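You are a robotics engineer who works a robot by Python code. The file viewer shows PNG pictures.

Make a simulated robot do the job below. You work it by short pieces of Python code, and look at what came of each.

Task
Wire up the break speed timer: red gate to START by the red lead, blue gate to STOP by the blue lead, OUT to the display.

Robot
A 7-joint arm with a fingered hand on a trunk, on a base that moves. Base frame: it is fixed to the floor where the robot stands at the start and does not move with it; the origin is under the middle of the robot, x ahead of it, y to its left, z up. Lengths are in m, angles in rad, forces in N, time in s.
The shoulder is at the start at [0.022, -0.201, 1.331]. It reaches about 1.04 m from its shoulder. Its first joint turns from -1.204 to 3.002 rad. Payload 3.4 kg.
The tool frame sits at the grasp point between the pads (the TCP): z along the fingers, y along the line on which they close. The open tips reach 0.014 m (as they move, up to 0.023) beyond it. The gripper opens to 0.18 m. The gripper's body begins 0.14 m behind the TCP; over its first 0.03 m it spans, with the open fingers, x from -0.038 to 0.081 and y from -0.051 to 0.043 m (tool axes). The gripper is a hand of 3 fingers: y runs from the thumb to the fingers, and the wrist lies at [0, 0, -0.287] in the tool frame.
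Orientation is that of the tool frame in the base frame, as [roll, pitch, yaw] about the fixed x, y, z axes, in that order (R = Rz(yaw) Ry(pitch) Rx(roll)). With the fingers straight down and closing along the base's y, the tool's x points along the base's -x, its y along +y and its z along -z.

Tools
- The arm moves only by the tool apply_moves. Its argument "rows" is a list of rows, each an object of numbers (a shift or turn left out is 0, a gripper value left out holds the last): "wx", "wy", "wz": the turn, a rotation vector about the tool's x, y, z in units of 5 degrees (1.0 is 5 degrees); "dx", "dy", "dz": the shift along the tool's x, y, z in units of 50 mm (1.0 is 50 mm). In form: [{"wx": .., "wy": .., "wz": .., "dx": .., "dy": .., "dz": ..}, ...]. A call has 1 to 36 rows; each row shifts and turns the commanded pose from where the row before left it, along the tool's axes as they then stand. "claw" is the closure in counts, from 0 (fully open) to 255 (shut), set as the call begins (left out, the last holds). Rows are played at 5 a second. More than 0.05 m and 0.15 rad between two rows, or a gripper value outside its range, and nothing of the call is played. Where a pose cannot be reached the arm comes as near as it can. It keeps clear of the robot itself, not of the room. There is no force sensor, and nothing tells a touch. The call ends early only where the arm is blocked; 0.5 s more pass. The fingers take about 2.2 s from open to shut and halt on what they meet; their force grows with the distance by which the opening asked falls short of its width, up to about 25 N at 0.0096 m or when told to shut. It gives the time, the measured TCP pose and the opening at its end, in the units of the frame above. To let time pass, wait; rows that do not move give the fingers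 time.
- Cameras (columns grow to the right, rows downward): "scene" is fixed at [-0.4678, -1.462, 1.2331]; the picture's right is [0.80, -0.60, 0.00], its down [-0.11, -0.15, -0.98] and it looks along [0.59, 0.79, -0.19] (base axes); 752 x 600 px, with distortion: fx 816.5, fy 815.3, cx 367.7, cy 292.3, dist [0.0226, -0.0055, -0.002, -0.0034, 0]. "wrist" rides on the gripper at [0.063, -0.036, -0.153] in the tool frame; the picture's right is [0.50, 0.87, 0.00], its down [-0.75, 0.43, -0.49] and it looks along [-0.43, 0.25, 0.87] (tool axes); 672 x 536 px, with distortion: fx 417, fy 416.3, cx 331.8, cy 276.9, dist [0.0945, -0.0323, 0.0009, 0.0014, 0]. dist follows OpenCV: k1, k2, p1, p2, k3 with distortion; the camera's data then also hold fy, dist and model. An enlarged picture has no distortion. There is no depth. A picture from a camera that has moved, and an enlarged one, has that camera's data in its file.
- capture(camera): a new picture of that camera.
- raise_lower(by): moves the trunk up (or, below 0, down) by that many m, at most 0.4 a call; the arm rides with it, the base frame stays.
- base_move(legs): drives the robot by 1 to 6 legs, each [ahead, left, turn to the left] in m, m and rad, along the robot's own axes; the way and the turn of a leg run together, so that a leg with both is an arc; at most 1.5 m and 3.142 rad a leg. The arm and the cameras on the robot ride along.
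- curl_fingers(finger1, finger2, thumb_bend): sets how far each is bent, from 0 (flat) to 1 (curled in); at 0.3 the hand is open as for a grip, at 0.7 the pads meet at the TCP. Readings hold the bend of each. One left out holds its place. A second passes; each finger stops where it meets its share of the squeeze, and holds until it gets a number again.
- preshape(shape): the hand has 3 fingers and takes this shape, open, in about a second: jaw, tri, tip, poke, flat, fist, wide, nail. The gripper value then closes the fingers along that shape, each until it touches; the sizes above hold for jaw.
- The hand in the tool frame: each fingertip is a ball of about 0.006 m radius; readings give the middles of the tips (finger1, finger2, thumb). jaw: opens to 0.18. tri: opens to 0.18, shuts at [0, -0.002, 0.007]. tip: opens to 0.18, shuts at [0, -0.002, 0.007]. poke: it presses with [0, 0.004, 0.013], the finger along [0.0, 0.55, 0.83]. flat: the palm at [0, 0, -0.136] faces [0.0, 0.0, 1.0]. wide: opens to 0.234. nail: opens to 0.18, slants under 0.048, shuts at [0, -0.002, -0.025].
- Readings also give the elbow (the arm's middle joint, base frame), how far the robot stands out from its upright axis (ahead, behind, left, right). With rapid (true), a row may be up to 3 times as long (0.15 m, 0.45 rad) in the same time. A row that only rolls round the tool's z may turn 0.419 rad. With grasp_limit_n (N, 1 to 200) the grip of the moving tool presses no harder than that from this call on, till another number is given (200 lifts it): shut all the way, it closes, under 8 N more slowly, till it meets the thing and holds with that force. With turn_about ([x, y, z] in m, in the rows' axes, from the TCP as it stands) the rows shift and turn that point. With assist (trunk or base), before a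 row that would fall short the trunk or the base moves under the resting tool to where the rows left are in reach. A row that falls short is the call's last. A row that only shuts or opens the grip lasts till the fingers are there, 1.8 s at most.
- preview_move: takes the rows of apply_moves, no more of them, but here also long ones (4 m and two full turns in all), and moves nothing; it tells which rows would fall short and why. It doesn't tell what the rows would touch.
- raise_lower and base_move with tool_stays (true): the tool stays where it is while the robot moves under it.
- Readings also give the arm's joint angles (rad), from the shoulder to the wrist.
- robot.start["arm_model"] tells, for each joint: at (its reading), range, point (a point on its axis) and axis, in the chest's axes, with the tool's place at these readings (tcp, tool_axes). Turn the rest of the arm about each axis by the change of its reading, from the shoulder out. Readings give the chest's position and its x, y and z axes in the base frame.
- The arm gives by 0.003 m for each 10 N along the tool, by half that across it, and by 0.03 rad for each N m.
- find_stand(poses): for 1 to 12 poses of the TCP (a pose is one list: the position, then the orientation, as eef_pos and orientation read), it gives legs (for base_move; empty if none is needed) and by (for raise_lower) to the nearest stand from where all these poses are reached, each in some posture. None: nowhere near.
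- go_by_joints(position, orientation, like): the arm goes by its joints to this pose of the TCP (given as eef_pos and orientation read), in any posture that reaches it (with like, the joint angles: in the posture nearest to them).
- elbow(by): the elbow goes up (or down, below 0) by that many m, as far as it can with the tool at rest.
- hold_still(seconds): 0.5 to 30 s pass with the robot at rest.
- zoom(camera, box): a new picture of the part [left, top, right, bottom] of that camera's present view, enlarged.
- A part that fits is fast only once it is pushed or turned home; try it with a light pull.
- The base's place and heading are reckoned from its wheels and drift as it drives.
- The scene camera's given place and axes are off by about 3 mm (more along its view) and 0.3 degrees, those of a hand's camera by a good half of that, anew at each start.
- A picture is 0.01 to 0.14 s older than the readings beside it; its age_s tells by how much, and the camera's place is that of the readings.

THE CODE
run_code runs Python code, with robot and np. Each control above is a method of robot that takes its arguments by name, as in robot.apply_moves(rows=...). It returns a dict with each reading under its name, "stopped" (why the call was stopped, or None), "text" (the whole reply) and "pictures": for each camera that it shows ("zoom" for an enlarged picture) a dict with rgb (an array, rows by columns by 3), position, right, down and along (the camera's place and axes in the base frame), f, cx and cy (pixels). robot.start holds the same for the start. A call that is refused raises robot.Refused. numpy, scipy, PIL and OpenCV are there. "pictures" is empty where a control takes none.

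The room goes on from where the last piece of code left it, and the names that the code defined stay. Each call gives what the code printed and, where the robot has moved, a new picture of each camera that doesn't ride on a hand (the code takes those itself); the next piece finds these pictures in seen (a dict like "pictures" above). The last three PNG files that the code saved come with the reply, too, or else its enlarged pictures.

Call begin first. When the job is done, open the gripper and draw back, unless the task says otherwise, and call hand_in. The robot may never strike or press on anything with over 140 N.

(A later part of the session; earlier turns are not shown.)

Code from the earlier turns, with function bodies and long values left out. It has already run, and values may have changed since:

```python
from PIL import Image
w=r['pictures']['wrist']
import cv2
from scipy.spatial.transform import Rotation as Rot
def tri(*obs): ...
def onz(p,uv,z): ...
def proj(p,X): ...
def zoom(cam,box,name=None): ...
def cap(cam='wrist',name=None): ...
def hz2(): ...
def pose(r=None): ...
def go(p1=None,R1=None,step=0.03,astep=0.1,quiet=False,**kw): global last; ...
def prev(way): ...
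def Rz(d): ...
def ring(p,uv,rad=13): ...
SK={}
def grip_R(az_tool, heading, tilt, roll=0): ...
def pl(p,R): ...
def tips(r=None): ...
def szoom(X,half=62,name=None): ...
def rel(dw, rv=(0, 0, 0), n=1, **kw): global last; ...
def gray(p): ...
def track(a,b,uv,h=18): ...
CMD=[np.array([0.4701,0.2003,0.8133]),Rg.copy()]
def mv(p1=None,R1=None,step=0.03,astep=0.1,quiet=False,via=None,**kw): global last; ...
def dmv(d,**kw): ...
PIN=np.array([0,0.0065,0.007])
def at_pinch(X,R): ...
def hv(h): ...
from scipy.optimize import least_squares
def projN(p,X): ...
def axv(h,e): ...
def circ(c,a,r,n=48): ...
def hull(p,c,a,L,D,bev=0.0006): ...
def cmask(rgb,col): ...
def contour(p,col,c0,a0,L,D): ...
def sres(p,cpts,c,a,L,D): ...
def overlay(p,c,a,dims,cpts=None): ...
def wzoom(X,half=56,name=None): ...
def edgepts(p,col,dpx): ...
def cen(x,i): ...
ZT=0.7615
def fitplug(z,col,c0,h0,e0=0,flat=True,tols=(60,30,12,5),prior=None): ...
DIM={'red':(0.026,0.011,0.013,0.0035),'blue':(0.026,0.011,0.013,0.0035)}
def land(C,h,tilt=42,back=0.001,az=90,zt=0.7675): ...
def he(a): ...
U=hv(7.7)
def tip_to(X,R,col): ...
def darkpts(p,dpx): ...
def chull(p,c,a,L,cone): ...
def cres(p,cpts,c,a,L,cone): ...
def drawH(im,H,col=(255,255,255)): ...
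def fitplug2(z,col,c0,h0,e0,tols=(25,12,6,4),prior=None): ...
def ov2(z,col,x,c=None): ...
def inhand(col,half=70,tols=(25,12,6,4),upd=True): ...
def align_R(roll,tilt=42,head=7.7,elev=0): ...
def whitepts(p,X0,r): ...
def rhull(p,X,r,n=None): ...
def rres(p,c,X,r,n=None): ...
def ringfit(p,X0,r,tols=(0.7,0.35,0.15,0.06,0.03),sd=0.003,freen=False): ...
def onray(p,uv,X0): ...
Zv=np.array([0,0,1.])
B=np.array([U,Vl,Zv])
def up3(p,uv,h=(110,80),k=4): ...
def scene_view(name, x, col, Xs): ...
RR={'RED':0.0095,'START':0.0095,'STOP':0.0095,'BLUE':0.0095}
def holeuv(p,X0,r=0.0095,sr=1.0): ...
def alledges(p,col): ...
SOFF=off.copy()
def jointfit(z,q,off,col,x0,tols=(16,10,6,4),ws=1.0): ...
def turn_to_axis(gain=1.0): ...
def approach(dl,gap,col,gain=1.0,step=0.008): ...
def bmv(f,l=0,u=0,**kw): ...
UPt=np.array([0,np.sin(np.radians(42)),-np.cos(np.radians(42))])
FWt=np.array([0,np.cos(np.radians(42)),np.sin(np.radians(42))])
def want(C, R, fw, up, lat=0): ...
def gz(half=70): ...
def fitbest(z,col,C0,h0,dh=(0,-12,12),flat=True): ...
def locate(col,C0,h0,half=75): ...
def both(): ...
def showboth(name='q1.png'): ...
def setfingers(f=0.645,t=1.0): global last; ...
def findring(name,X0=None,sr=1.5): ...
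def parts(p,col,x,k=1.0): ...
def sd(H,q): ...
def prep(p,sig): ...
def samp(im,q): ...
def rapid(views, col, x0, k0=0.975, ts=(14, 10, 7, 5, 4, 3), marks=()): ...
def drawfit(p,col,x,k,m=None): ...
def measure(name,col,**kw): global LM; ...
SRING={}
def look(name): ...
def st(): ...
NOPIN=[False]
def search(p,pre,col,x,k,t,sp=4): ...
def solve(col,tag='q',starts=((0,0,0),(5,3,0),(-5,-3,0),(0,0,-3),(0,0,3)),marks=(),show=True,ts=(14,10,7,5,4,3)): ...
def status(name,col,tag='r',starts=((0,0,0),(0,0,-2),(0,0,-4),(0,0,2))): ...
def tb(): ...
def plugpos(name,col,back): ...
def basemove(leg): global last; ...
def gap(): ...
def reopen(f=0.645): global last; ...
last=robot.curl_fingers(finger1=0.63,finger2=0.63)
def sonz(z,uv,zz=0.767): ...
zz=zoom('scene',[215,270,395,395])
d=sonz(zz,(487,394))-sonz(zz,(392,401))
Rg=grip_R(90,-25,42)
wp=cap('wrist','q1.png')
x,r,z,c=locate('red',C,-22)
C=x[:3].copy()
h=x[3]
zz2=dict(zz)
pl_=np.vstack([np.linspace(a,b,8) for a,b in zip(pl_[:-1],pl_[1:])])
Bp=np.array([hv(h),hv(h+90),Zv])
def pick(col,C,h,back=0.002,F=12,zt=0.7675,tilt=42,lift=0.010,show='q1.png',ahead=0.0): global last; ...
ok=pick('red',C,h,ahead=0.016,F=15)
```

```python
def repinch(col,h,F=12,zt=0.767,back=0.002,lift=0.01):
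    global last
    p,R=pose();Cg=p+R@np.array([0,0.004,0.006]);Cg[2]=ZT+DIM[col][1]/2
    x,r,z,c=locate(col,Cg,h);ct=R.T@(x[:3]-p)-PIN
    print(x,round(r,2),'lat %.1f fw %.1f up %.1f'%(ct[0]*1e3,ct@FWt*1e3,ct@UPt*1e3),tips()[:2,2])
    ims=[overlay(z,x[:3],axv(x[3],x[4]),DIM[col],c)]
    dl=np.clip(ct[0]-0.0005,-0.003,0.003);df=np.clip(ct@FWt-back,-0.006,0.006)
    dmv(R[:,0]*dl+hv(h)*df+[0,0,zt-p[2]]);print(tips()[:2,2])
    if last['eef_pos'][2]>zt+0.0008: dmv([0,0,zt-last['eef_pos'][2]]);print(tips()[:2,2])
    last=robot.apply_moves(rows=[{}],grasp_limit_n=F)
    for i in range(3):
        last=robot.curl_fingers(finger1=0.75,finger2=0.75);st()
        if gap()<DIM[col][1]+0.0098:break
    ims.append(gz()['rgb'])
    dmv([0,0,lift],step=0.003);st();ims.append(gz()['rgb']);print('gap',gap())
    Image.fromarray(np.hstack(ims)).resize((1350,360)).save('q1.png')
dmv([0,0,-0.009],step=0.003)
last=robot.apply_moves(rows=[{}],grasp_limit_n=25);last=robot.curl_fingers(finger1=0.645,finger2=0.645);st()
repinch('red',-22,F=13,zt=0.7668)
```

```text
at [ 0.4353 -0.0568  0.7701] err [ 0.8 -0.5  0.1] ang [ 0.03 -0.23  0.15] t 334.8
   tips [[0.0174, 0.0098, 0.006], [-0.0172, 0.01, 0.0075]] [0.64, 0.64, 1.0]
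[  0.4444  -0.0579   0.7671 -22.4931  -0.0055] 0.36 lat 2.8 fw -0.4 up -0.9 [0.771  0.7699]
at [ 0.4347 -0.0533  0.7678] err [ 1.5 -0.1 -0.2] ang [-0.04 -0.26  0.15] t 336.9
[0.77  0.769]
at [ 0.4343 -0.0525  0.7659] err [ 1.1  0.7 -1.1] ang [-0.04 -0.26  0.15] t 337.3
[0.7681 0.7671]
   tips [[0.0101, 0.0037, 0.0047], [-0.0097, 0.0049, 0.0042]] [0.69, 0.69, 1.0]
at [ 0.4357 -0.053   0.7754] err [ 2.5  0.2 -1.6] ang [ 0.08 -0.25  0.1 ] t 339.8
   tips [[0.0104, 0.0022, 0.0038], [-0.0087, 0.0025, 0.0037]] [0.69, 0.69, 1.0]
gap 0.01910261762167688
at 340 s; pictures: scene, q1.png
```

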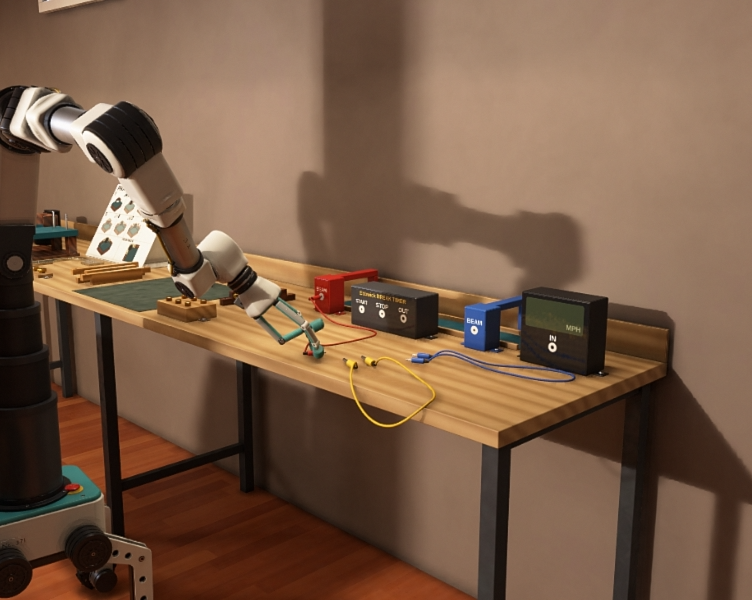

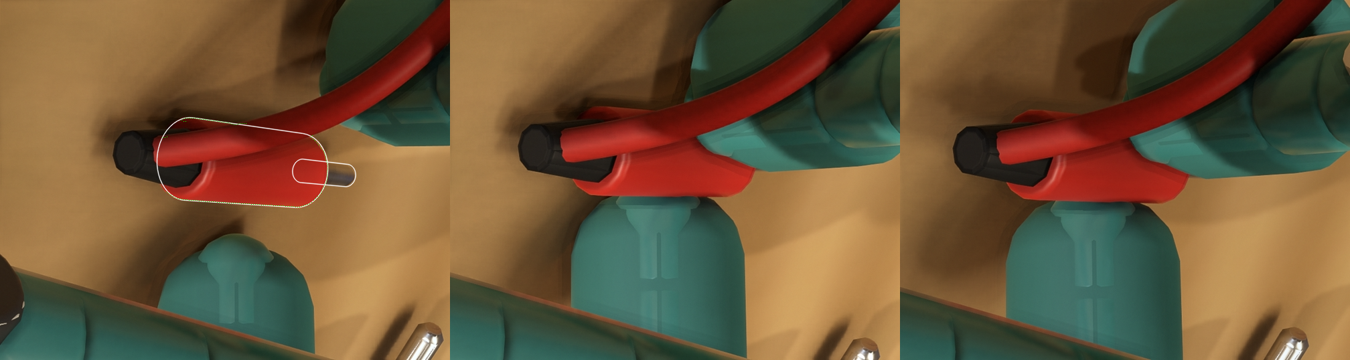

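```python
HELD={'c':np.array([0.002,0.0035,0.0045]),'a':FWt.copy()}
R0_=grip_R(90,7.7,42)
mv([0.41,0.04,0.87],R0_,step=0.02,via=[([0.43,-0.06,0.89],CMD[1])]);st()
zoom('scene',[215,250,415,395],'q2.png')
Ri=align_R(-30)
T=tip_to(SK['START']+np.array([0.006,0.004,0])-U*0.06+[0,0,-0.004],Ri,'red')
mv(T,Ri,step=0.015,via=[([0.45,0.08,0.81],R0_)]);st();print(last['joint angles'],last['elbow'])
zoom('scene',[215,250,415,395],'q3.png');wp=cap('wrist','q1.png')
```

```text
at [0.4107 0.0389 0.8697] err [ 0.7 -1.1 -0.3] ang [ 0.13 -0.13  0.1 ] t 342.9
   tips [[0.0104, 0.0022, 0.0038], [-0.0087, 0.0025, 0.0037]] [0.69, 0.7, 1.0]
at [0.5938 0.1038 0.804 ] err [1.7 0.9 0.7] ang [ 0.34 -0.13  0.32] t 346.7
   tips [[0.0104, 0.0022, 0.0038], [-0.0087, 0.0025, 0.0037]] [0.69, 0.7, 1.0]
[1.293, 1.035, -2.089, 1.936, 0.042, -1.124, 1.342] [0.1955, -0.0645, 1.1723]
at 347 s; pictures: scene, q2.png, q3.png, q1.png
```

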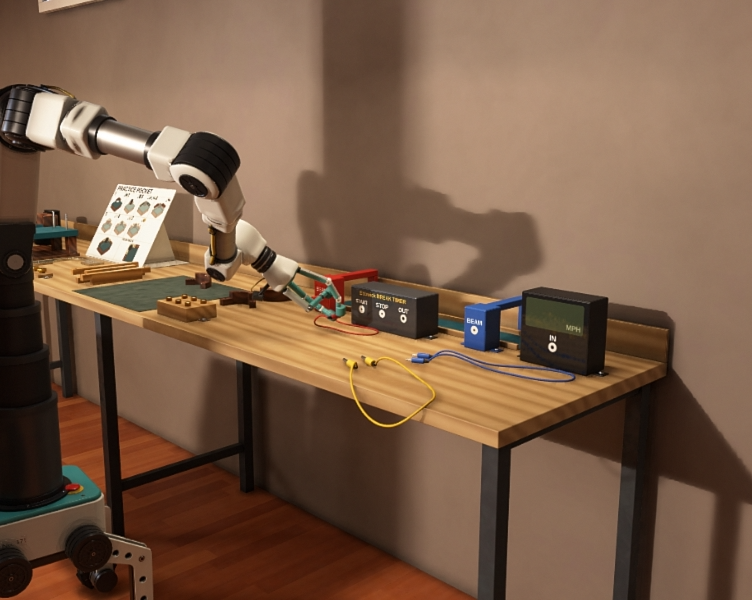

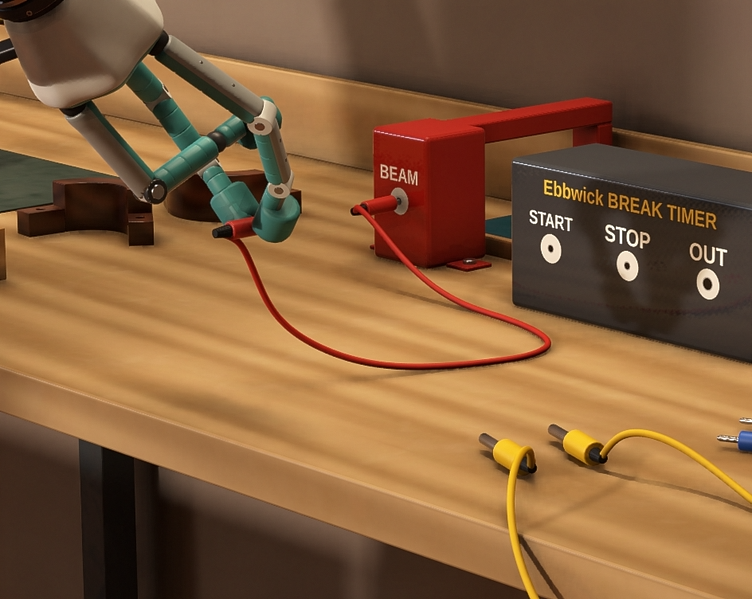

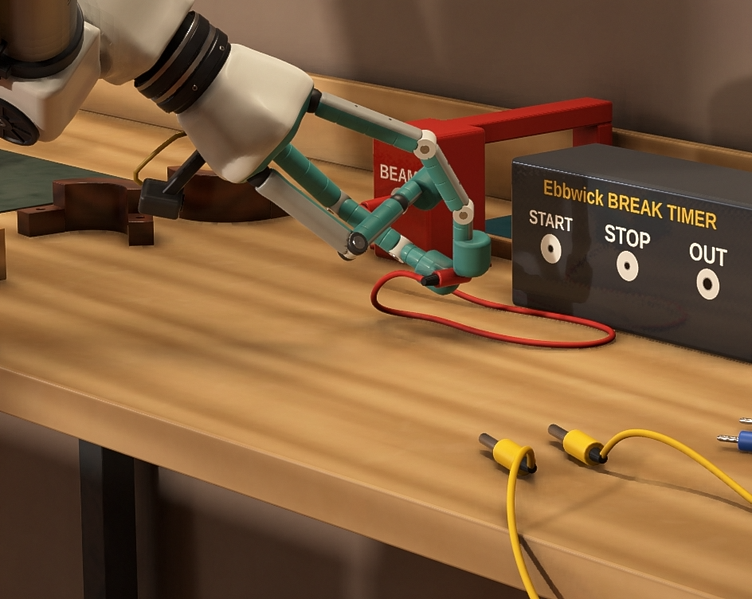

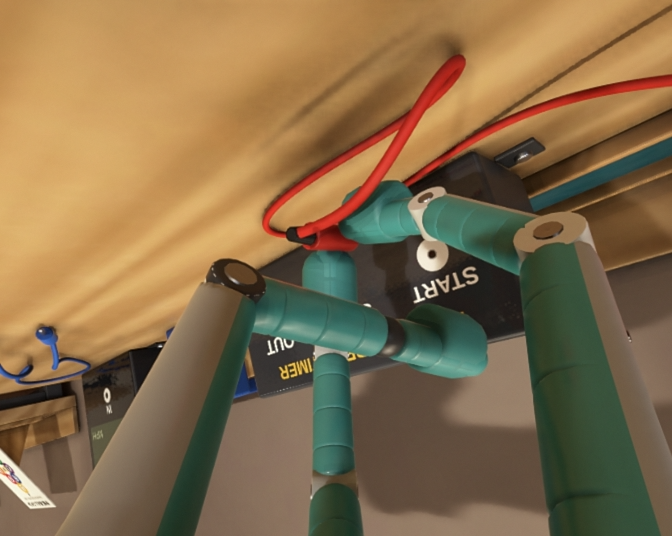

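```python
X,im=findring('START',onray(wp,(432,254),SK['START']));SK['START']=X
T=tip_to(X-U*0.018,Ri,'red');p,R=pose()
mv(T-(p-CMD[0])*0.7,Ri,step=0.012);st()
dl=measure('START','red')
```

```text
START [0.6854 0.1135 0.8055] moved [8.7 1.1 0. ] 0.44 358
at [0.6363 0.1054 0.8067] err [ 1.1  0.4 -0.1] ang [ 0.11 -0.11  0.35] t 348.0
   tips [[0.0104, 0.0022, 0.0038], [-0.0087, 0.0025, 0.0037]] [0.69, 0.7, 1.0]
scene ring [ 0.0079 -0.0038  0.0063] 1.175838684751966 421
socket [0.683  0.1151 0.8057] 0.42 354
h,e [ 8.6 -0.6] k 0.981 score 192 tool c [0.0015 0.0001 0.0044] tips [[0.0104, 0.0022, 0.0038], [-0.0087, 0.0025, 0.0037]] 
 socket-tip (fwd,left,up) mm [18.6  3.3  2.7]
at 348 s; pictures: scene, q1.png
```

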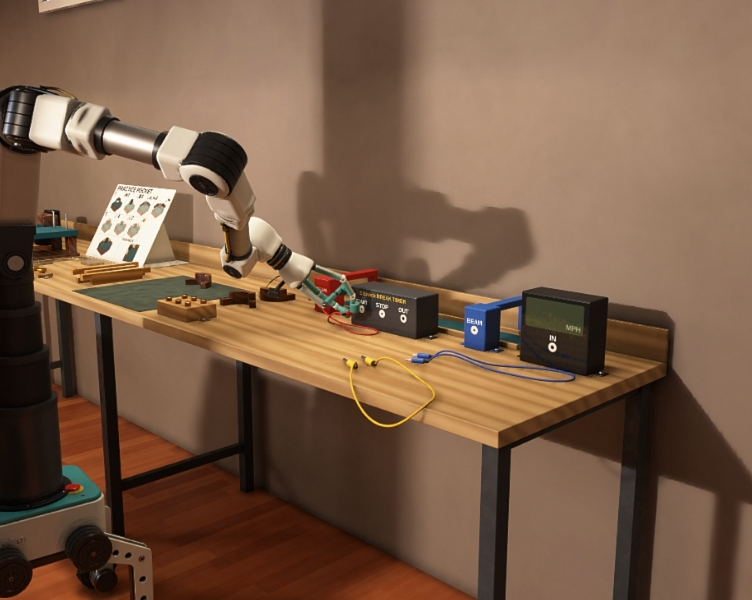

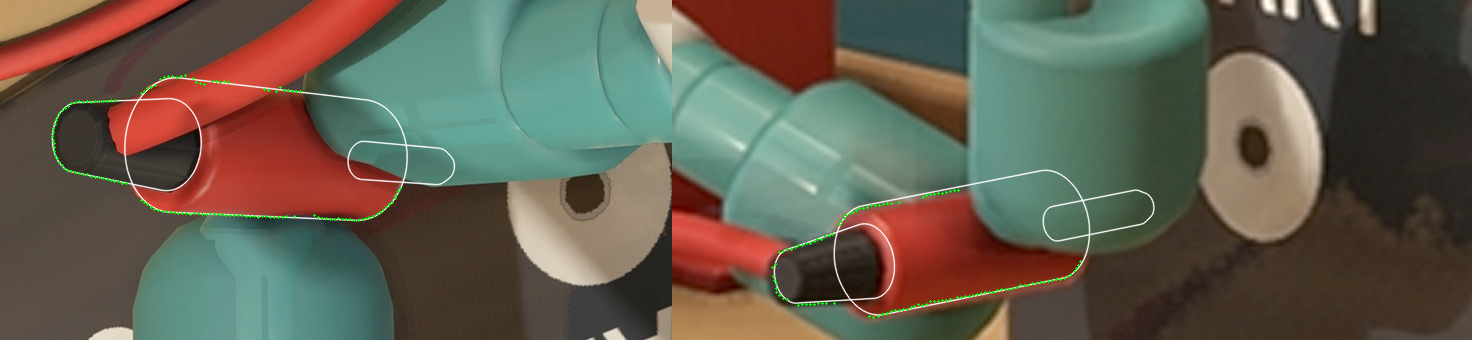

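```python
print(proj(LM['q'],SRING['START']),holeuv(LM['q'],SRING['START']),proj(LM['z'],LM['Xs']))
def ringfit2(p,X0,r,ts=(12,8,5,3),sdp=0.002):
    # gradient based ring fit, bright inside
    X0=np.array(X0,float);X=X0.copy();im,teal=prep(p,1.2);g=np.log(im.min(-1)**2+8);tf=teal.astype(np.float32)
    d=X0-p['position'];d/=np.linalg.norm(d)
    for t in ts:
        q=projN(p,circ(X,U,r,160));c=projN(p,X);tn=np.roll(q,-1,0)-np.roll(q,1,0);n=np.c_[tn[:,1],-tn[:,0]];n/=np.linalg.norm(n,axis=1)[:,None];n*=np.sign(((q-c)*n).sum(1))[:,None]
        o=np.arange(-t-1,t+1.01,0.5);P_=q[:,None]+o[None,:,None]*n[:,None];pr=samp(im.min(-1),P_);gr=pr[:,:-2]-pr[:,2:];oo=o[1:-1]
        b=gr.argmax(1);r_=np.arange(len(q));e=q+oo[b][:,None]*n
        ok=(gr[r_,b]>0.35)&(b>0)&(b<len(oo)-1)&(samp(tf,(e+5*n)[None])[0]<0.2)&(samp(tf,(e-5*n)[None])[0]<0.2)&(e>4).all(1)&(e[:,0]<g.shape[1]-5)&(e[:,1]<g.shape[0]-5)
        e=e[ok]
        if len(e)<15: return X0,p['rgb'],9,len(e)
        s=least_squares(lambda Y:np.r_[rres(p,e,Y,r)-0.5,np.ones(3)*((Y-X0)@d)/sdp*0.5],X,x_scale=.001,loss='cauchy',f_scale=max(0.8,t/4));X=s.x
    out=p['rgb'].copy();drawH(out,rhull(p,X,r),(255,255,0))
    for u in e: cv2.circle(out,(int(round(u[0])),int(round(u[1]))),1,(0,255,0),-1)
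    return X,out,float(np.median(abs(s.fun[:len(e)]))),len(e)
Xr,i2,r,n=ringfit2(LM['q'],SRING['START'],0.0095,sdp=1e-5);print(Xr-SRING['START'],r,n,proj(LM['q'],Xr));SRING['START']=Xr
zr=wzoom(SK['START'],60);Xs,i1,r,n=ringfit2(zr,LM['Xs'],0.0095,sdp=0.01);print(Xs,r,n)
Image.fromarray(np.hstack([i1[100:450,150:520],i2[120:470,400:770]])).save('q2.png')
```

```text
[585.0336 296.0575] [582. 295.] [586.4328 291.0953]
[-0.0001 -0.     -0.0002] 1.1036010742180622 118 [584.6049 297.693 ]
[0.6817 0.1157 0.806 ] 0.3553107111057585 94
at 348 s; pictures: q2.png
```

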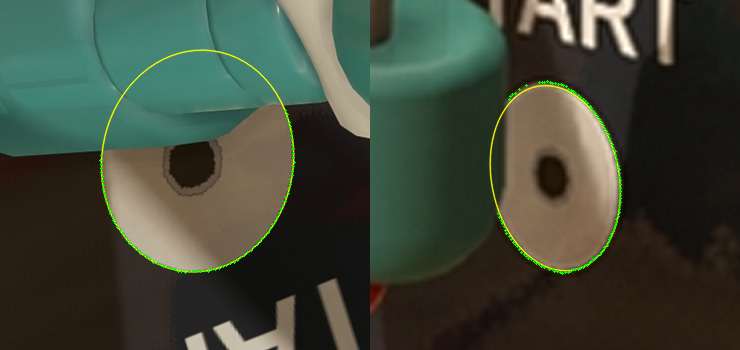

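```python
SRING['START']=onray(LM['q'],(584.5,295.5),SRING['START']);SK['START']=np.array([0.6825,0.1153,0.8058])
_rf=ringfit
def measure(name,col,**kw):
    global LM
    p,R=pose();c0=p+R@HELD['c'];h0,e0=he(R@HELD['a'])
    z=wzoom(c0+R@HELD['a']*0.004,70);zr=wzoom(SK[name],60)
    try: Xs,i2,r,n=ringfit2(zr,SK[name],RR[name],ts=(30,16,8,5,3),sdp=0.0003)
    except Exception as ex: print(ex);Xs,i2,r,n=SK[name].copy(),zr['rgb'],9,0
    if n<30 or r>0.7 or np.linalg.norm(Xs-SK[name])>0.004: print('ring not seen',r,n);Xs=SK[name].copy()
    s=szoom(SK[name]-U*0.02+SOFF);X0=SK[name]+SOFF
    q=up3(s,proj(s,X0-U*0.025))
    LM=dict(x0=np.r_[c0,h0,e0],Xs=Xs,z=z,q=q,off=SRING[name]-Xs,s=s,pose=(p,R),ringim=i2)
    print('socket',Xs,round(r,2),n)
    return solve(col,**kw)
approach(dl,0.004,'red',step=0.005)
dl=measure('START','red',starts=((0,0,0),(3,2,0),(-3,-2,0)))
```

```text
at [0.6502 0.1109 0.8085] err [ 1.1  0.3 -0.8] ang [ 0.5  -0.05  0.08] t 349.3
socket [0.6827 0.1159 0.8066] 0.42 75
h,e [ 6.  -0.9] k 0.99 score 230 tool c [0.0015 0.0003 0.0032] tips [[0.0104, 0.0022, 0.0038], [-0.0087, 0.0025, 0.0037]] 
 socket-tip (fwd,left,up) mm [4.5 1.2 1.1]
at 349 s; pictures: scene, q1.png
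```

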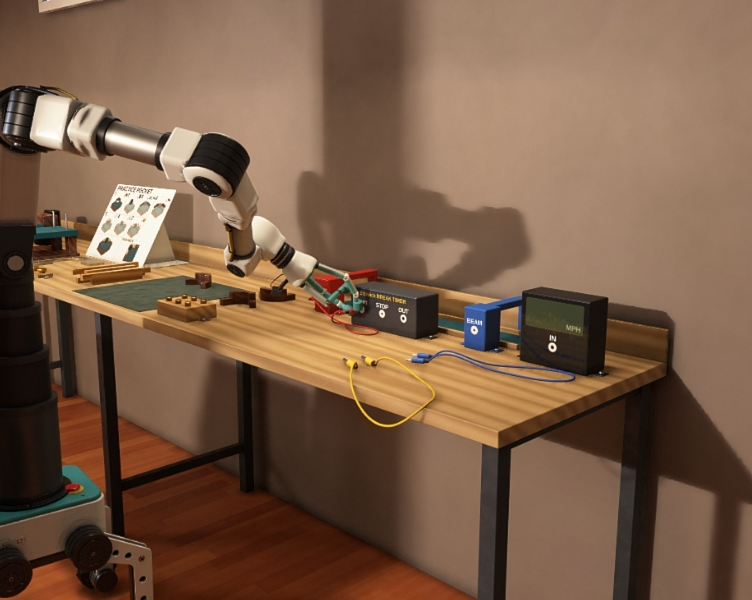

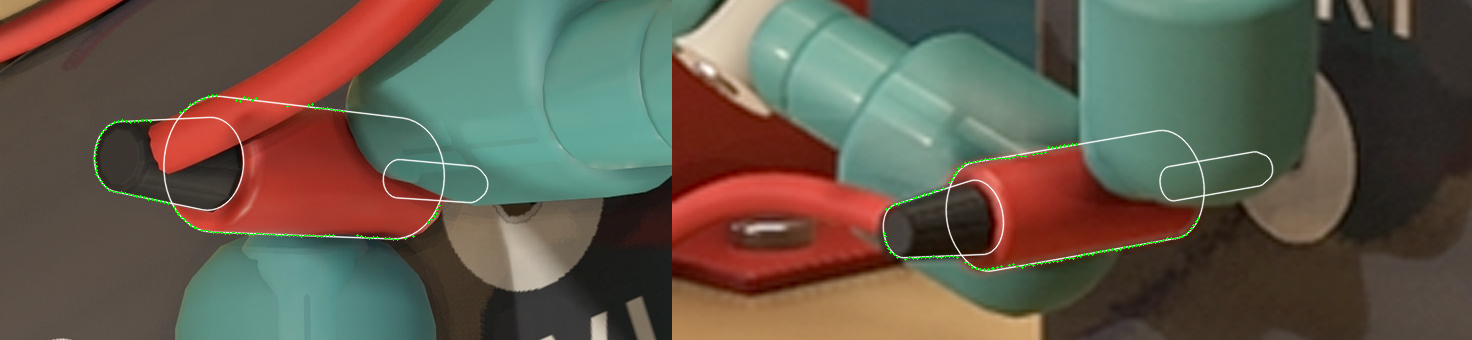

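```python
approach(dl,0.001,'red',gain=0.6,step=0.003)
NOPIN[0]=True;dl=measure('START','red',starts=((0,0,0),(2,1,0),(-2,-1,0)));NOPIN[0]=False
```

```text
at [0.6531 0.112  0.8103] err [0.6 0.2 0.2] ang [-0.08 -0.09  0.11] t 350.2
socket [0.6826 0.1159 0.8053] 0.42 61
h,e [ 7.3 -0.3] k 0.988 score 227 tool c [ 0.0028 -0.0002  0.0047] tips [[0.0104, 0.0022, 0.0038], [-0.0087, 0.0025, 0.0037]] 
 socket-tip (fwd,left,up) mm [ 0.6 -0.6 -0.4]
at 350 s; pictures: scene, q1.png
```

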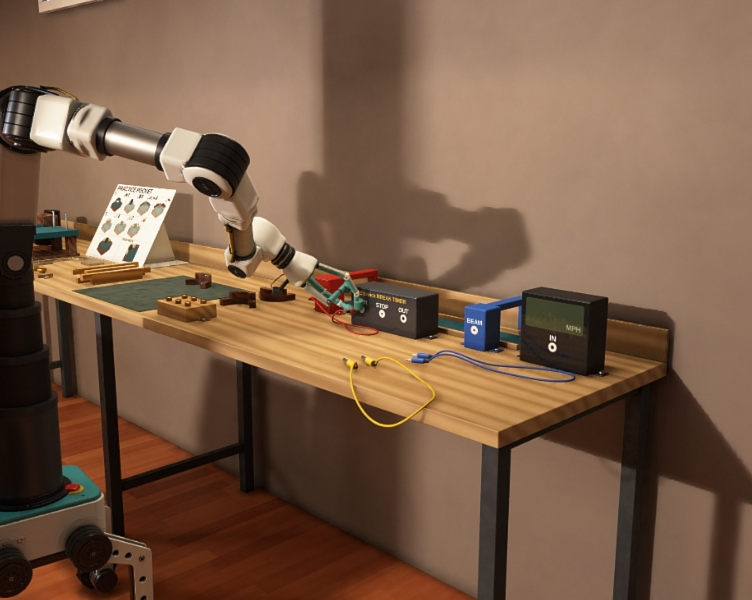

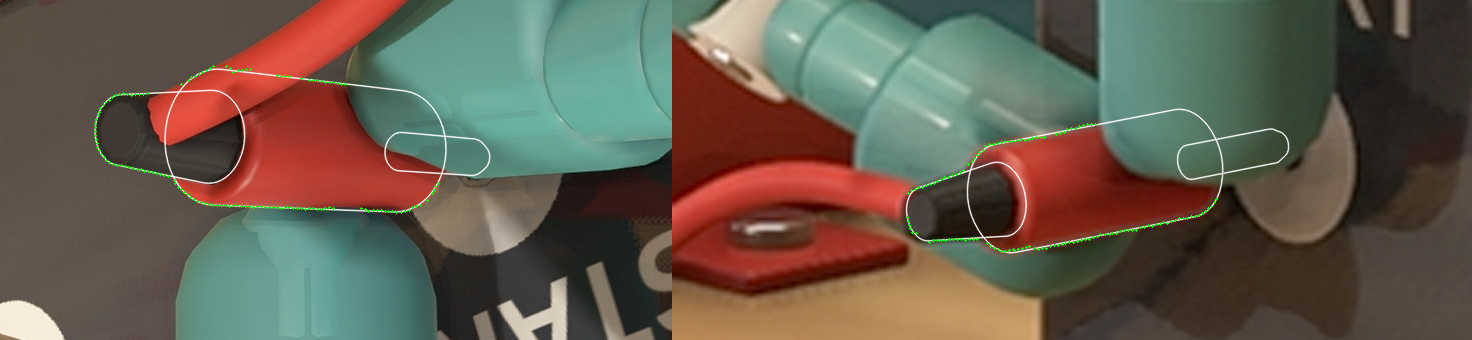

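```python
bmv(3.5,-0.4,-0.4,step=0.0015);st()
g,l,u=status('START','red','r',starts=((0,0,0),(0,0,-2)))
if g<11.3 and abs(l)<1.5 and abs(u)<1.5:
    RU=CMD[1]@UPt
    dmv(U*0.012+RU*0.0015+B.T@np.array([0,l,u])*0.0005,step=0.002);st()
    HELD['c']=HELD['c']-HELD['a']*0.005
    g,l,u=status('START','red','q')
```

```text
at [0.6563 0.1112 0.809 ] err [ 0.3 -0.6 -0.7] ang [-0.08 -0.09  0.23] t 351.2
   tips [[0.0104, 0.0022, 0.0038], [-0.0088, 0.0005, 0.0039]] [0.69, 0.7, 1.0]
socket [0.6826 0.1155 0.8061] 0.36 57
h,e [15.5 -3. ] k 0.974 score 36 tool c [0.0041 0.0005 0.0045] tips [[0.0104, 0.0022, 0.0038], [-0.0088, 0.0005, 0.0039]] 
 socket-tip (fwd,left,up) mm [-2.5 -4.8  3.1]
   gap to face 10.2 mm; centre offset left -1.2 up 1.7
at 351 s; pictures: scene, r1.png
```

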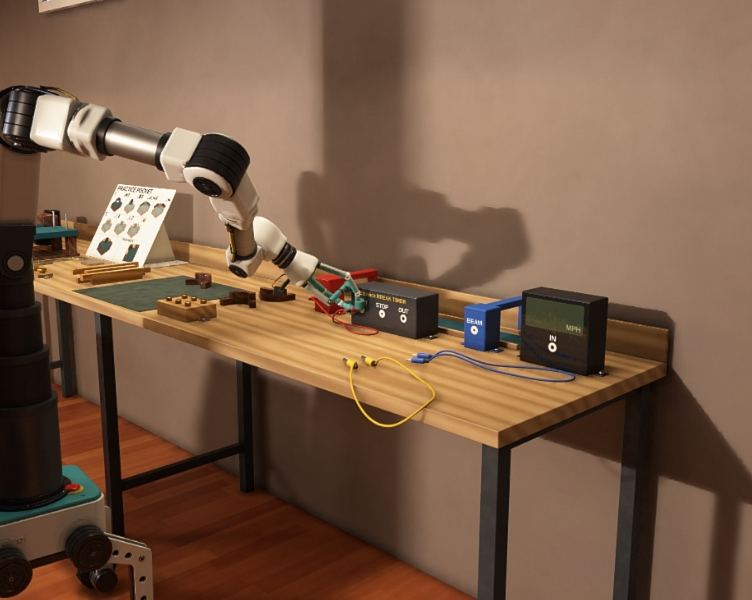

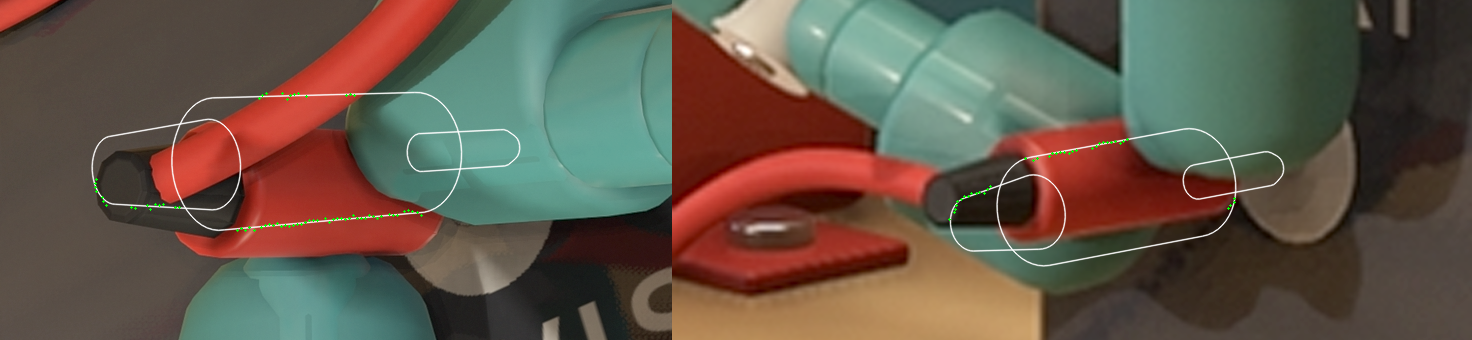

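```python
_r=robot.capture(camera='wrist');_p,_R=pose(_r);_w=_r['pictures']['wrist']
RC=_R.T@np.column_stack([_w['right'],_w['down'],_w['along']]);PC=_R.T@(_w['position']-_p);print(PC,_p-pose()[0])
def campose(z):
    R=np.column_stack([z['right'],z['down'],z['along']])@np.linalg.inv(RC);R=Rot.from_matrix(R).as_matrix();return z['position']-R@PC,R
def measure(name,col,**kw):
    global LM,last
    last=robot.capture(camera='wrist')
    p,R=pose();c0=p+R@HELD['c']
    z=wzoom(c0+R@HELD['a']*0.004,70);zr=wzoom(SK[name],60)
    p,R=campose(z);c0=p+R@HELD['c'];h0,e0=he(R@HELD['a'])
    try: Xs,i2,r,n=ringfit2(zr,SK[name],RR[name],ts=(30,16,8,5,3),sdp=0.0003)
    except Exception as ex: print(ex);Xs,i2,r,n=SK[name].copy(),zr['rgb'],9,0
    if n<30 or r>0.7 or np.linalg.norm(Xs-SK[name])>0.004: print('ring not seen',r,n);Xs=SK[name].copy()
    s=szoom(SK[name]-U*0.02+SOFF);X0=SK[name]+SOFF
    q=up3(s,proj(s,X0-U*0.025))
    LM=dict(x0=np.r_[c0,h0,e0],Xs=Xs,z=z,q=q,off=SRING[name]-Xs,s=s,pose=(p,R),ringim=i2)
    print('socket',Xs,round(r,2),n,'pose diff',np.round((p-pose()[0])*1000,1))
    return solve(col,**kw)
HELD={'c':np.array([0.002,0.0,0.004]),'a':CMD[1].T@axv(7.3,-2)}
g,l,u=status('START','red','r',starts=((0,0,0),(0,-3,0),(0,0,-2)))
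```

```text
Traceback (most recent call last):
  File "code96", line 1, in <module>
    _r=robot.capture(camera='wrist');_p,_R=pose(_r);_w=_r['pictures']['wrist']
                                           ~~~~^^^^
  File "code6", line 4, in pose
    return np.array(r['eef_pos'],float),Rot.from_euler('xyz',r['orientation']).as_matrix()
                    ~^^^^^^^^^^^
KeyError: 'eef_pos'
at 351 s; pictures: none, as the robot has not moved
```

```python
_p,_R=pose(robot.start)
RC=_R.T@np.column_stack([w['right'],w['down'],w['along']]);PC=_R.T@(w['position']-_p);print(PC)
def campose(z):
    R=np.column_stack([z['right'],z['down'],z['along']])@np.linalg.inv(RC);R=Rot.from_matrix(R).as_matrix();return z['position']-R@PC,R
def measure(name,col,**kw):
    global LM
    p,R=campose(cap());c0=p+R@HELD['c']
    z=wzoom(c0+R@HELD['a']*0.004,70);zr=wzoom(SK[name],60)
    p,R=campose(z);c0=p+R@HELD['c'];h0,e0=he(R@HELD['a'])
    try: Xs,i2,r,n=ringfit2(zr,SK[name],RR[name],ts=(30,16,8,5,3),sdp=0.0003)
    except Exception as ex: print(ex);Xs,i2,r,n=SK[name].copy(),zr['rgb'],9,0
    if n<30 or r>0.7 or np.linalg.norm(Xs-SK[name])>0.004: print('ring not seen',r,n);Xs=SK[name].copy()
    s=szoom(SK[name]-U*0.02+SOFF);X0=SK[name]+SOFF
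    q=up3(s,proj(s,X0-U*0.025))
    LM=dict(x0=np.r_[c0,h0,e0],Xs=Xs,z=z,q=q,off=SRING[name]-Xs,s=s,pose=(p,R),ringim=i2)
    print('socket',Xs,round(r,2),n,'pose diff',np.round((p-pose()[0])*1000,1))
    return solve(col,**kw)
HELD={'c':np.array([0.002,0.0,0.004]),'a':CMD[1].T@axv(7.3,-2)}
g,l,u=status('START','red','r',starts=((0,0,0),(0,-3,0),(0,0,-2)))
```

```text
[ 0.06   -0.0358 -0.1545]
socket [0.6826 0.1155 0.8061] 0.36 57 pose diff [ 1.4  3.2 -0.2]
h,e [11.9 -3.7] k 0.968 score 118 tool c [0.0036 0.0006 0.0026] tips [[0.0104, 0.0022, 0.0038], [-0.0088, 0.0005, 0.0039]] 
 socket-tip (fwd,left,up) mm [-3.4 -6.6  2.1]
   gap to face 9.5 mm; centre offset left -4.6 up 0.4
at 351 s; pictures: r1.png
```

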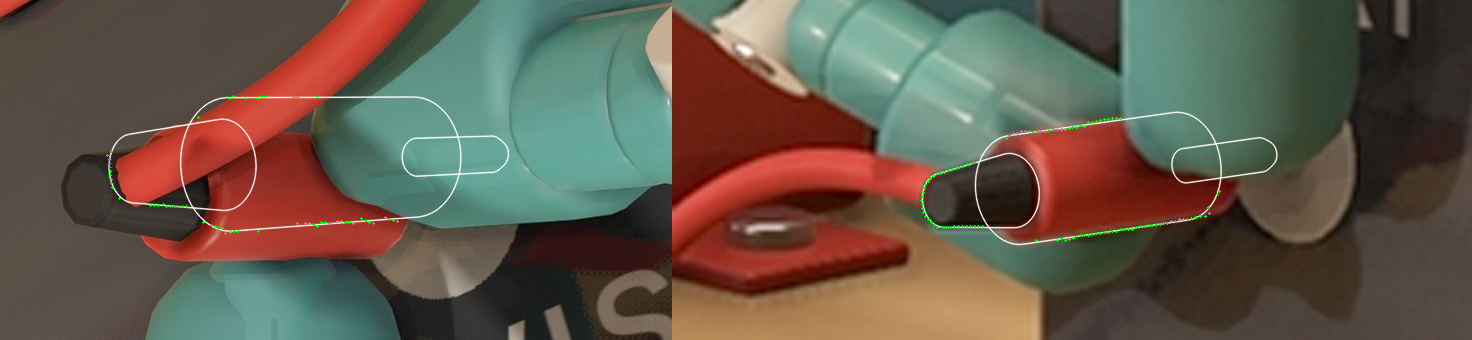

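```python
PC=np.array([0.063,-0.036,-0.153])
HELD={'c':np.array([0.002,0.0,0.004]),'a':CMD[1].T@axv(7.3,-2)}
g,l,u=status('START','red','r',starts=((0,0,0),(0,-3,0),(0,0,-2)))
```

```text
socket [0.6826 0.1155 0.8061] 0.37 57 pose diff [0.9 1.2 2.4]
h,e [ 6.9 -2.3] k 0.995 score 237 tool c [ 0.0019 -0.0018  0.0036] tips [[0.0104, 0.0022, 0.0038], [-0.0088, 0.0005, 0.0039]] 
 socket-tip (fwd,left,up) mm [-1.5  0.4  0.1]
   gap to face 11.5 mm; centre offset left 0.0 up -1.0
at 351 s; pictures: r1.png
```

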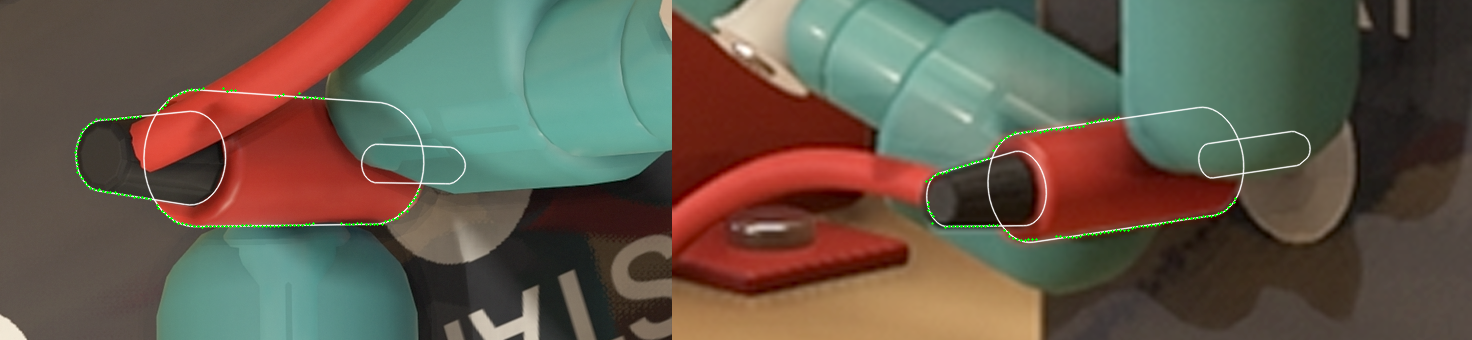

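```python
bmv(6,0,-0.2,step=0.002);st()
HELD['c']=HELD['c']-HELD['a']*0.002
g,l,u=status('START','red','r',starts=((0,0,0),(0,3,0),(0,0,-2),(0,0,2)))
if g<9 and abs(l)<1.6 and abs(u)<1.6:
    RU=CMD[1]@UPt
    dmv(U*0.008+RU*0.001+B.T@np.array([0,l,u])*0.0007,step=0.002);st()
    HELD['c']=HELD['c']-HELD['a']*0.004
    g,l,u=status('START','red','q')
```

```text
at [0.6621 0.1108 0.8096] err [ 0.1 -1.8  0.1] ang [-0.1   0.01  0.17] t 352.3
   tips [[0.0096, -0.0007, 0.0028], [-0.0093, -0.0013, 0.003]] [0.7, 0.7, 1.0]
socket [0.6822 0.1145 0.8062] 0.38 42 pose diff [1.  0.5 1.5]
h,e [10.2  0.6] k 0.991 score 228 tool c [ 0.0017 -0.0053  0.002 ] tips [[0.0096, -0.0007, 0.0028], [-0.0093, -0.0013, 0.003]] 
 socket-tip (fwd,left,up) mm [-4.1  0.4  0.1]
   gap to face 8.9 mm; centre offset left 1.6 up 0.4
at [0.6718 0.1155 0.8149] err [2.1 0.2 4.2] ang [ 0.41 -0.37  0.25] t 353.9
   tips [[0.0038, 0.0003, 0.0019], [-0.0048, 0.0006, 0.001]] [0.71, 0.71, 1.0]
ring not seen 9 10
socket [0.6825 0.1153 0.8058] 9 10 pose diff [-0.5  1.1  0.1]
h,e [4.4 0.5] k 1.011 score 31 tool c [ 0.0014 -0.0073  0.0019] tips [[0.0038, 0.0003, 0.0019], [-0.0048, 0.0006, 0.001]] 
 socket-tip (fwd,left,up) mm [-11.    0.6  -3.1]
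   gap to face 1.9 mm; centre offset left -0.9 up -2.8
at 354 s; pictures: scene, r1.png, q1.png
```

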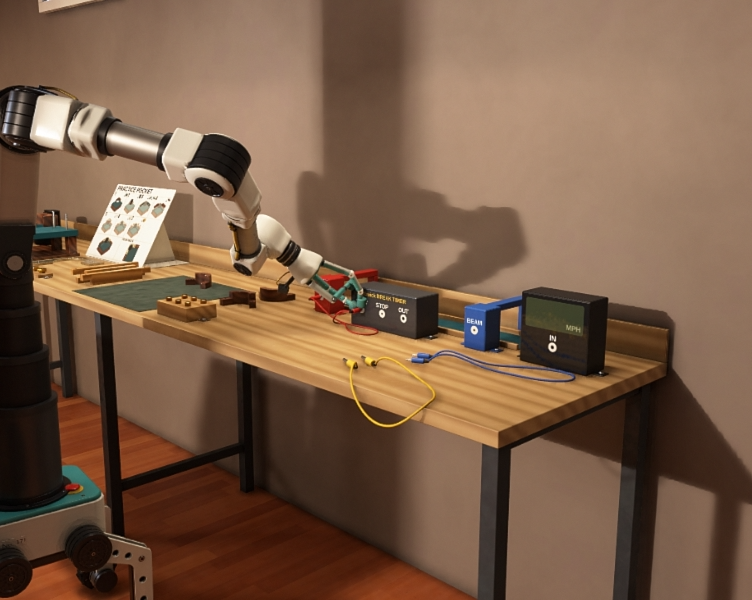

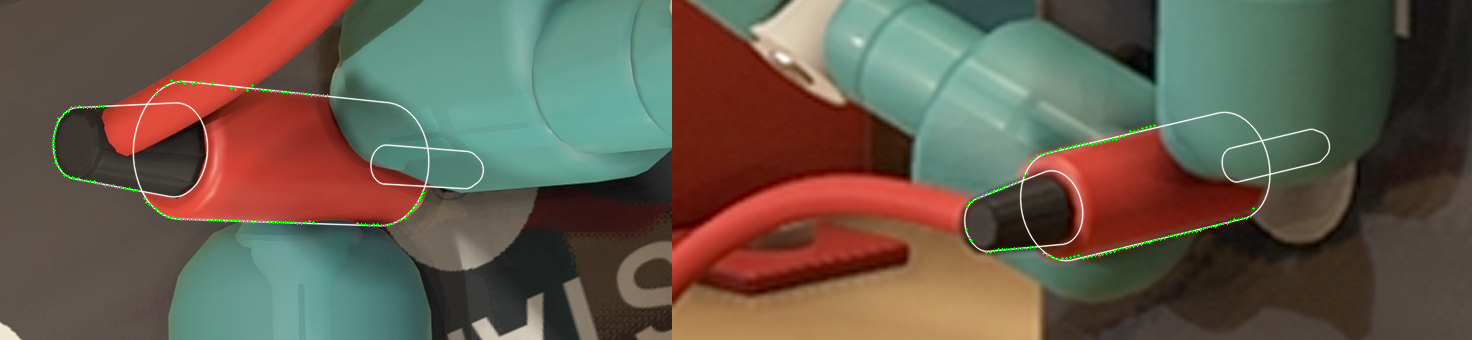

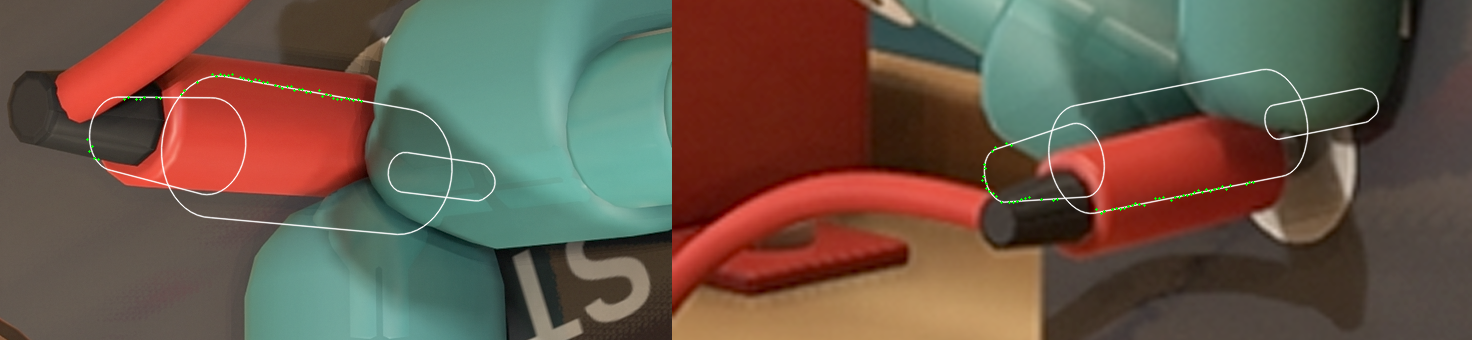

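```python
def measure_seated(name,col,g0,tag='r'):
    p,R=campose(cap());L=DIM[col][0];HELD['c']=R.T@(SK[name]-U*(L/2+g0/1000)-p);HELD['a']=R.T@U
    zr=wzoom(SK[name],60)
    try:
        Xs,i2,r,n=ringfit2(zr,SK[name],RR[name],ts=(30,16,8,5,3),sdp=0.0003)
        if n>30 and r<0.7 and np.linalg.norm(Xs-SK[name])<0.004: HELD['c']=R.T@(Xs-U*(L/2+g0/1000)-p)
    except Exception as ex: pass
    return status(name,col,tag,starts=((0,0,0),(0,2,0),(0,0,-2),(0,0,2)))
bmv(-4,0,0,step=0.003)
last=robot.apply_moves(rows=[{}],grasp_limit_n=25)
last=robot.curl_fingers(finger1=0.64,finger2=0.64);st()
bmv(-8,-1.5,-3,step=0.003)
g,l,u=measure_seated('START','red',6.3)
ct=HELD['c']-PIN;print('lat %.1f fw %.1f up %.1f'%(ct[0]*1e3,ct@FWt*1e3,ct@UPt*1e3))
```

```text
at [0.6685 0.1165 0.8131] err [2.8 1.7 2.4] ang [ 0.13 -0.41  0.26] t 354.8
   tips [[0.0171, 0.0072, 0.0031], [-0.0182, 0.0072, 0.004]] [0.65, 0.65, 1.0]
at [0.6595 0.1119 0.8071] err [ 1.5 -0.3 -0.6] ang [ 0.09 -0.11  0.14] t 358.0
socket [0.6814 0.1161 0.8071] 0.38 68 pose diff [2.1 0.4 2.7]
h,e [8.4 1.3] k 0.983 score 236 tool c [ 0.0022 -0.0008  0.003 ] tips [[0.0185, 0.0087, 0.0053], [-0.0093, 0.008, 0.0013]] 
 socket-tip (fwd,left,up) mm [-7.3  0.3  0.1]
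   gap to face 5.6 mm; centre offset left 0.6 up 0.7
lat 2.2 fw -8.1 up -1.9
at 358 s; pictures: scene, r1.png
```

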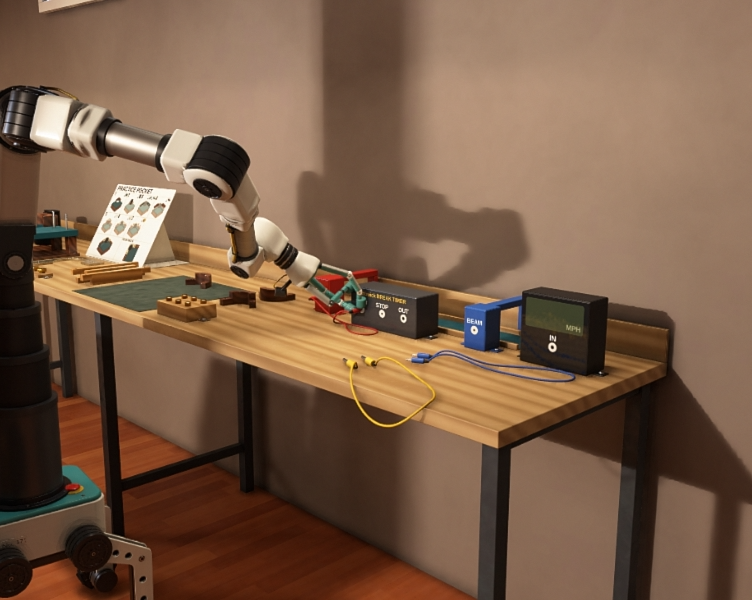

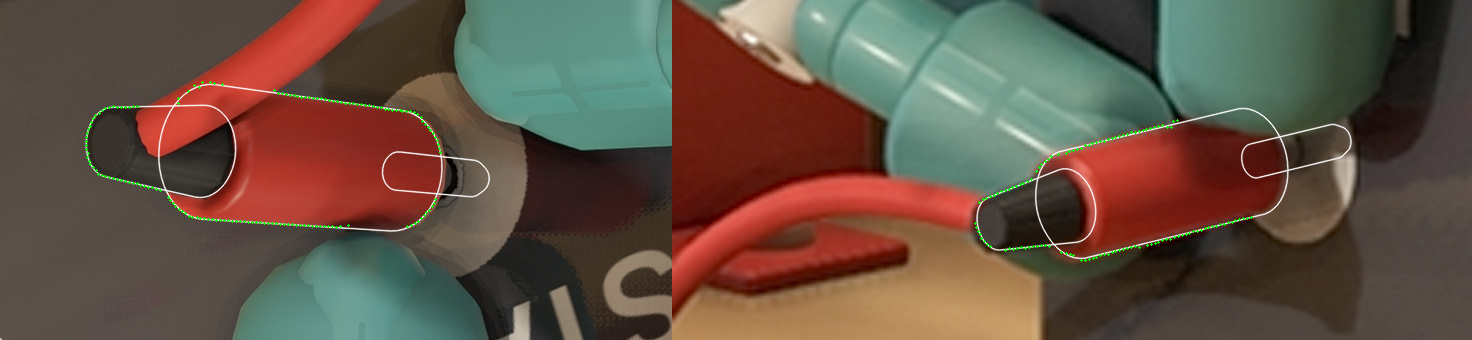

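```python
bmv(-7,0,0,step=0.004)
last=robot.curl_fingers(finger1=0.62,finger2=0.62);last=robot.curl_fingers(finger1=0.64,finger2=0.64);st()
def centre_on_seated(name,col,g,fw=0.001,tag='r'):
    g,l,u=measure_seated(name,col,g,tag)
    ct=HELD['c']-PIN;print('lat %.1f fw %.1f up %.1f'%(ct[0]*1e3,ct@FWt*1e3,ct@UPt*1e3))
    corr=CMD[1]@(np.array([ct[0]-0.0012,0,0])+UPt*(ct@UPt-0.0005)+FWt*(ct@FWt-fw))
    if np.linalg.norm(corr)>0.001: dmv(corr,step=0.004)
    return g
centre_on_seated('START','red',5.6)
last=robot.curl_fingers(finger1=0.75,finger2=0.75);st();tb();ims=[look('START')]
RU=CMD[1]@UPt
dmv(-U*0.007-RU*0.0015,step=0.002);st();tb();ims.append(look('START'))
dmv(U*0.007+RU*0.0015,step=0.003)
dmv(U*0.014+RU*0.003,step=0.002);st();tb();ims.append(look('START'))
Image.fromarray(np.vstack(ims)).resize((1100,762)).save('q1.png')
```

```text
at [0.6512 0.1117 0.8073] err [ 0.1  0.4 -0.4] ang [ 0.09 -0.11  0.14] t 358.9
   tips [[0.0173, 0.0106, 0.0073], [-0.0165, 0.0096, 0.0065]] [0.64, 0.64, 1.0]
socket [0.6806 0.1156 0.8058] 0.4 87 pose diff [ 2.  -1.1  1. ]
h,e [8.5 1.5] k 0.982 score 245 tool c [0.0021 0.0049 0.008 ] tips [[0.0173, 0.0106, 0.0073], [-0.0165, 0.0096, 0.0065]] 
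 socket-tip (fwd,left,up) mm [-7.2  0.1  0. ]
   gap to face 5.7 mm; centre offset left 0.5 up 0.7
lat 2.1 fw -0.5 up -1.8
at [0.6508 0.1101 0.8046] err [ 1.1 -0.6 -0.6] ang [ 0.09 -0.11  0.14] t 361.3
   tips [[0.008, 0.0024, 0.0039], [-0.0094, 0.0039, 0.004]] [0.7, 0.69, 1.0]
   balls [[-23.2, 6.1, -4.4], [-22.2, -8.5, 5.1]]
at [0.645  0.1088 0.8042] err [ 2.2 -0.2  0.3] ang [ 0.15 -0.11  0.03] t 363.5
   tips [[0.0082, -0.0006, 0.0024], [-0.0096, -0.0007, 0.0024]] [0.7, 0.7, 1.0]
   balls [[-35.0, 4.0, -7.5], [-35.2, -11.4, 1.3]]
at [0.6509 0.1104 0.8044] err [ 1.2 -0.3 -0.8] ang [ 0.14 -0.01  0.26] t 364.4
at [0.6591 0.1129 0.8075] err [-4.2 -1.2 -0.3] ang [0.05 0.23 0.06] t 366.3
   tips [[0.0076, -0.0081, -0.0004], [-0.0094, -0.007, 0.0009]] [0.72, 0.71, 1.0]
   balls [[-27.9, 4.2, -6.6], [-26.3, -10.6, 1.7]]
at 366 s; pictures: scene, r1.png, q1.png
```

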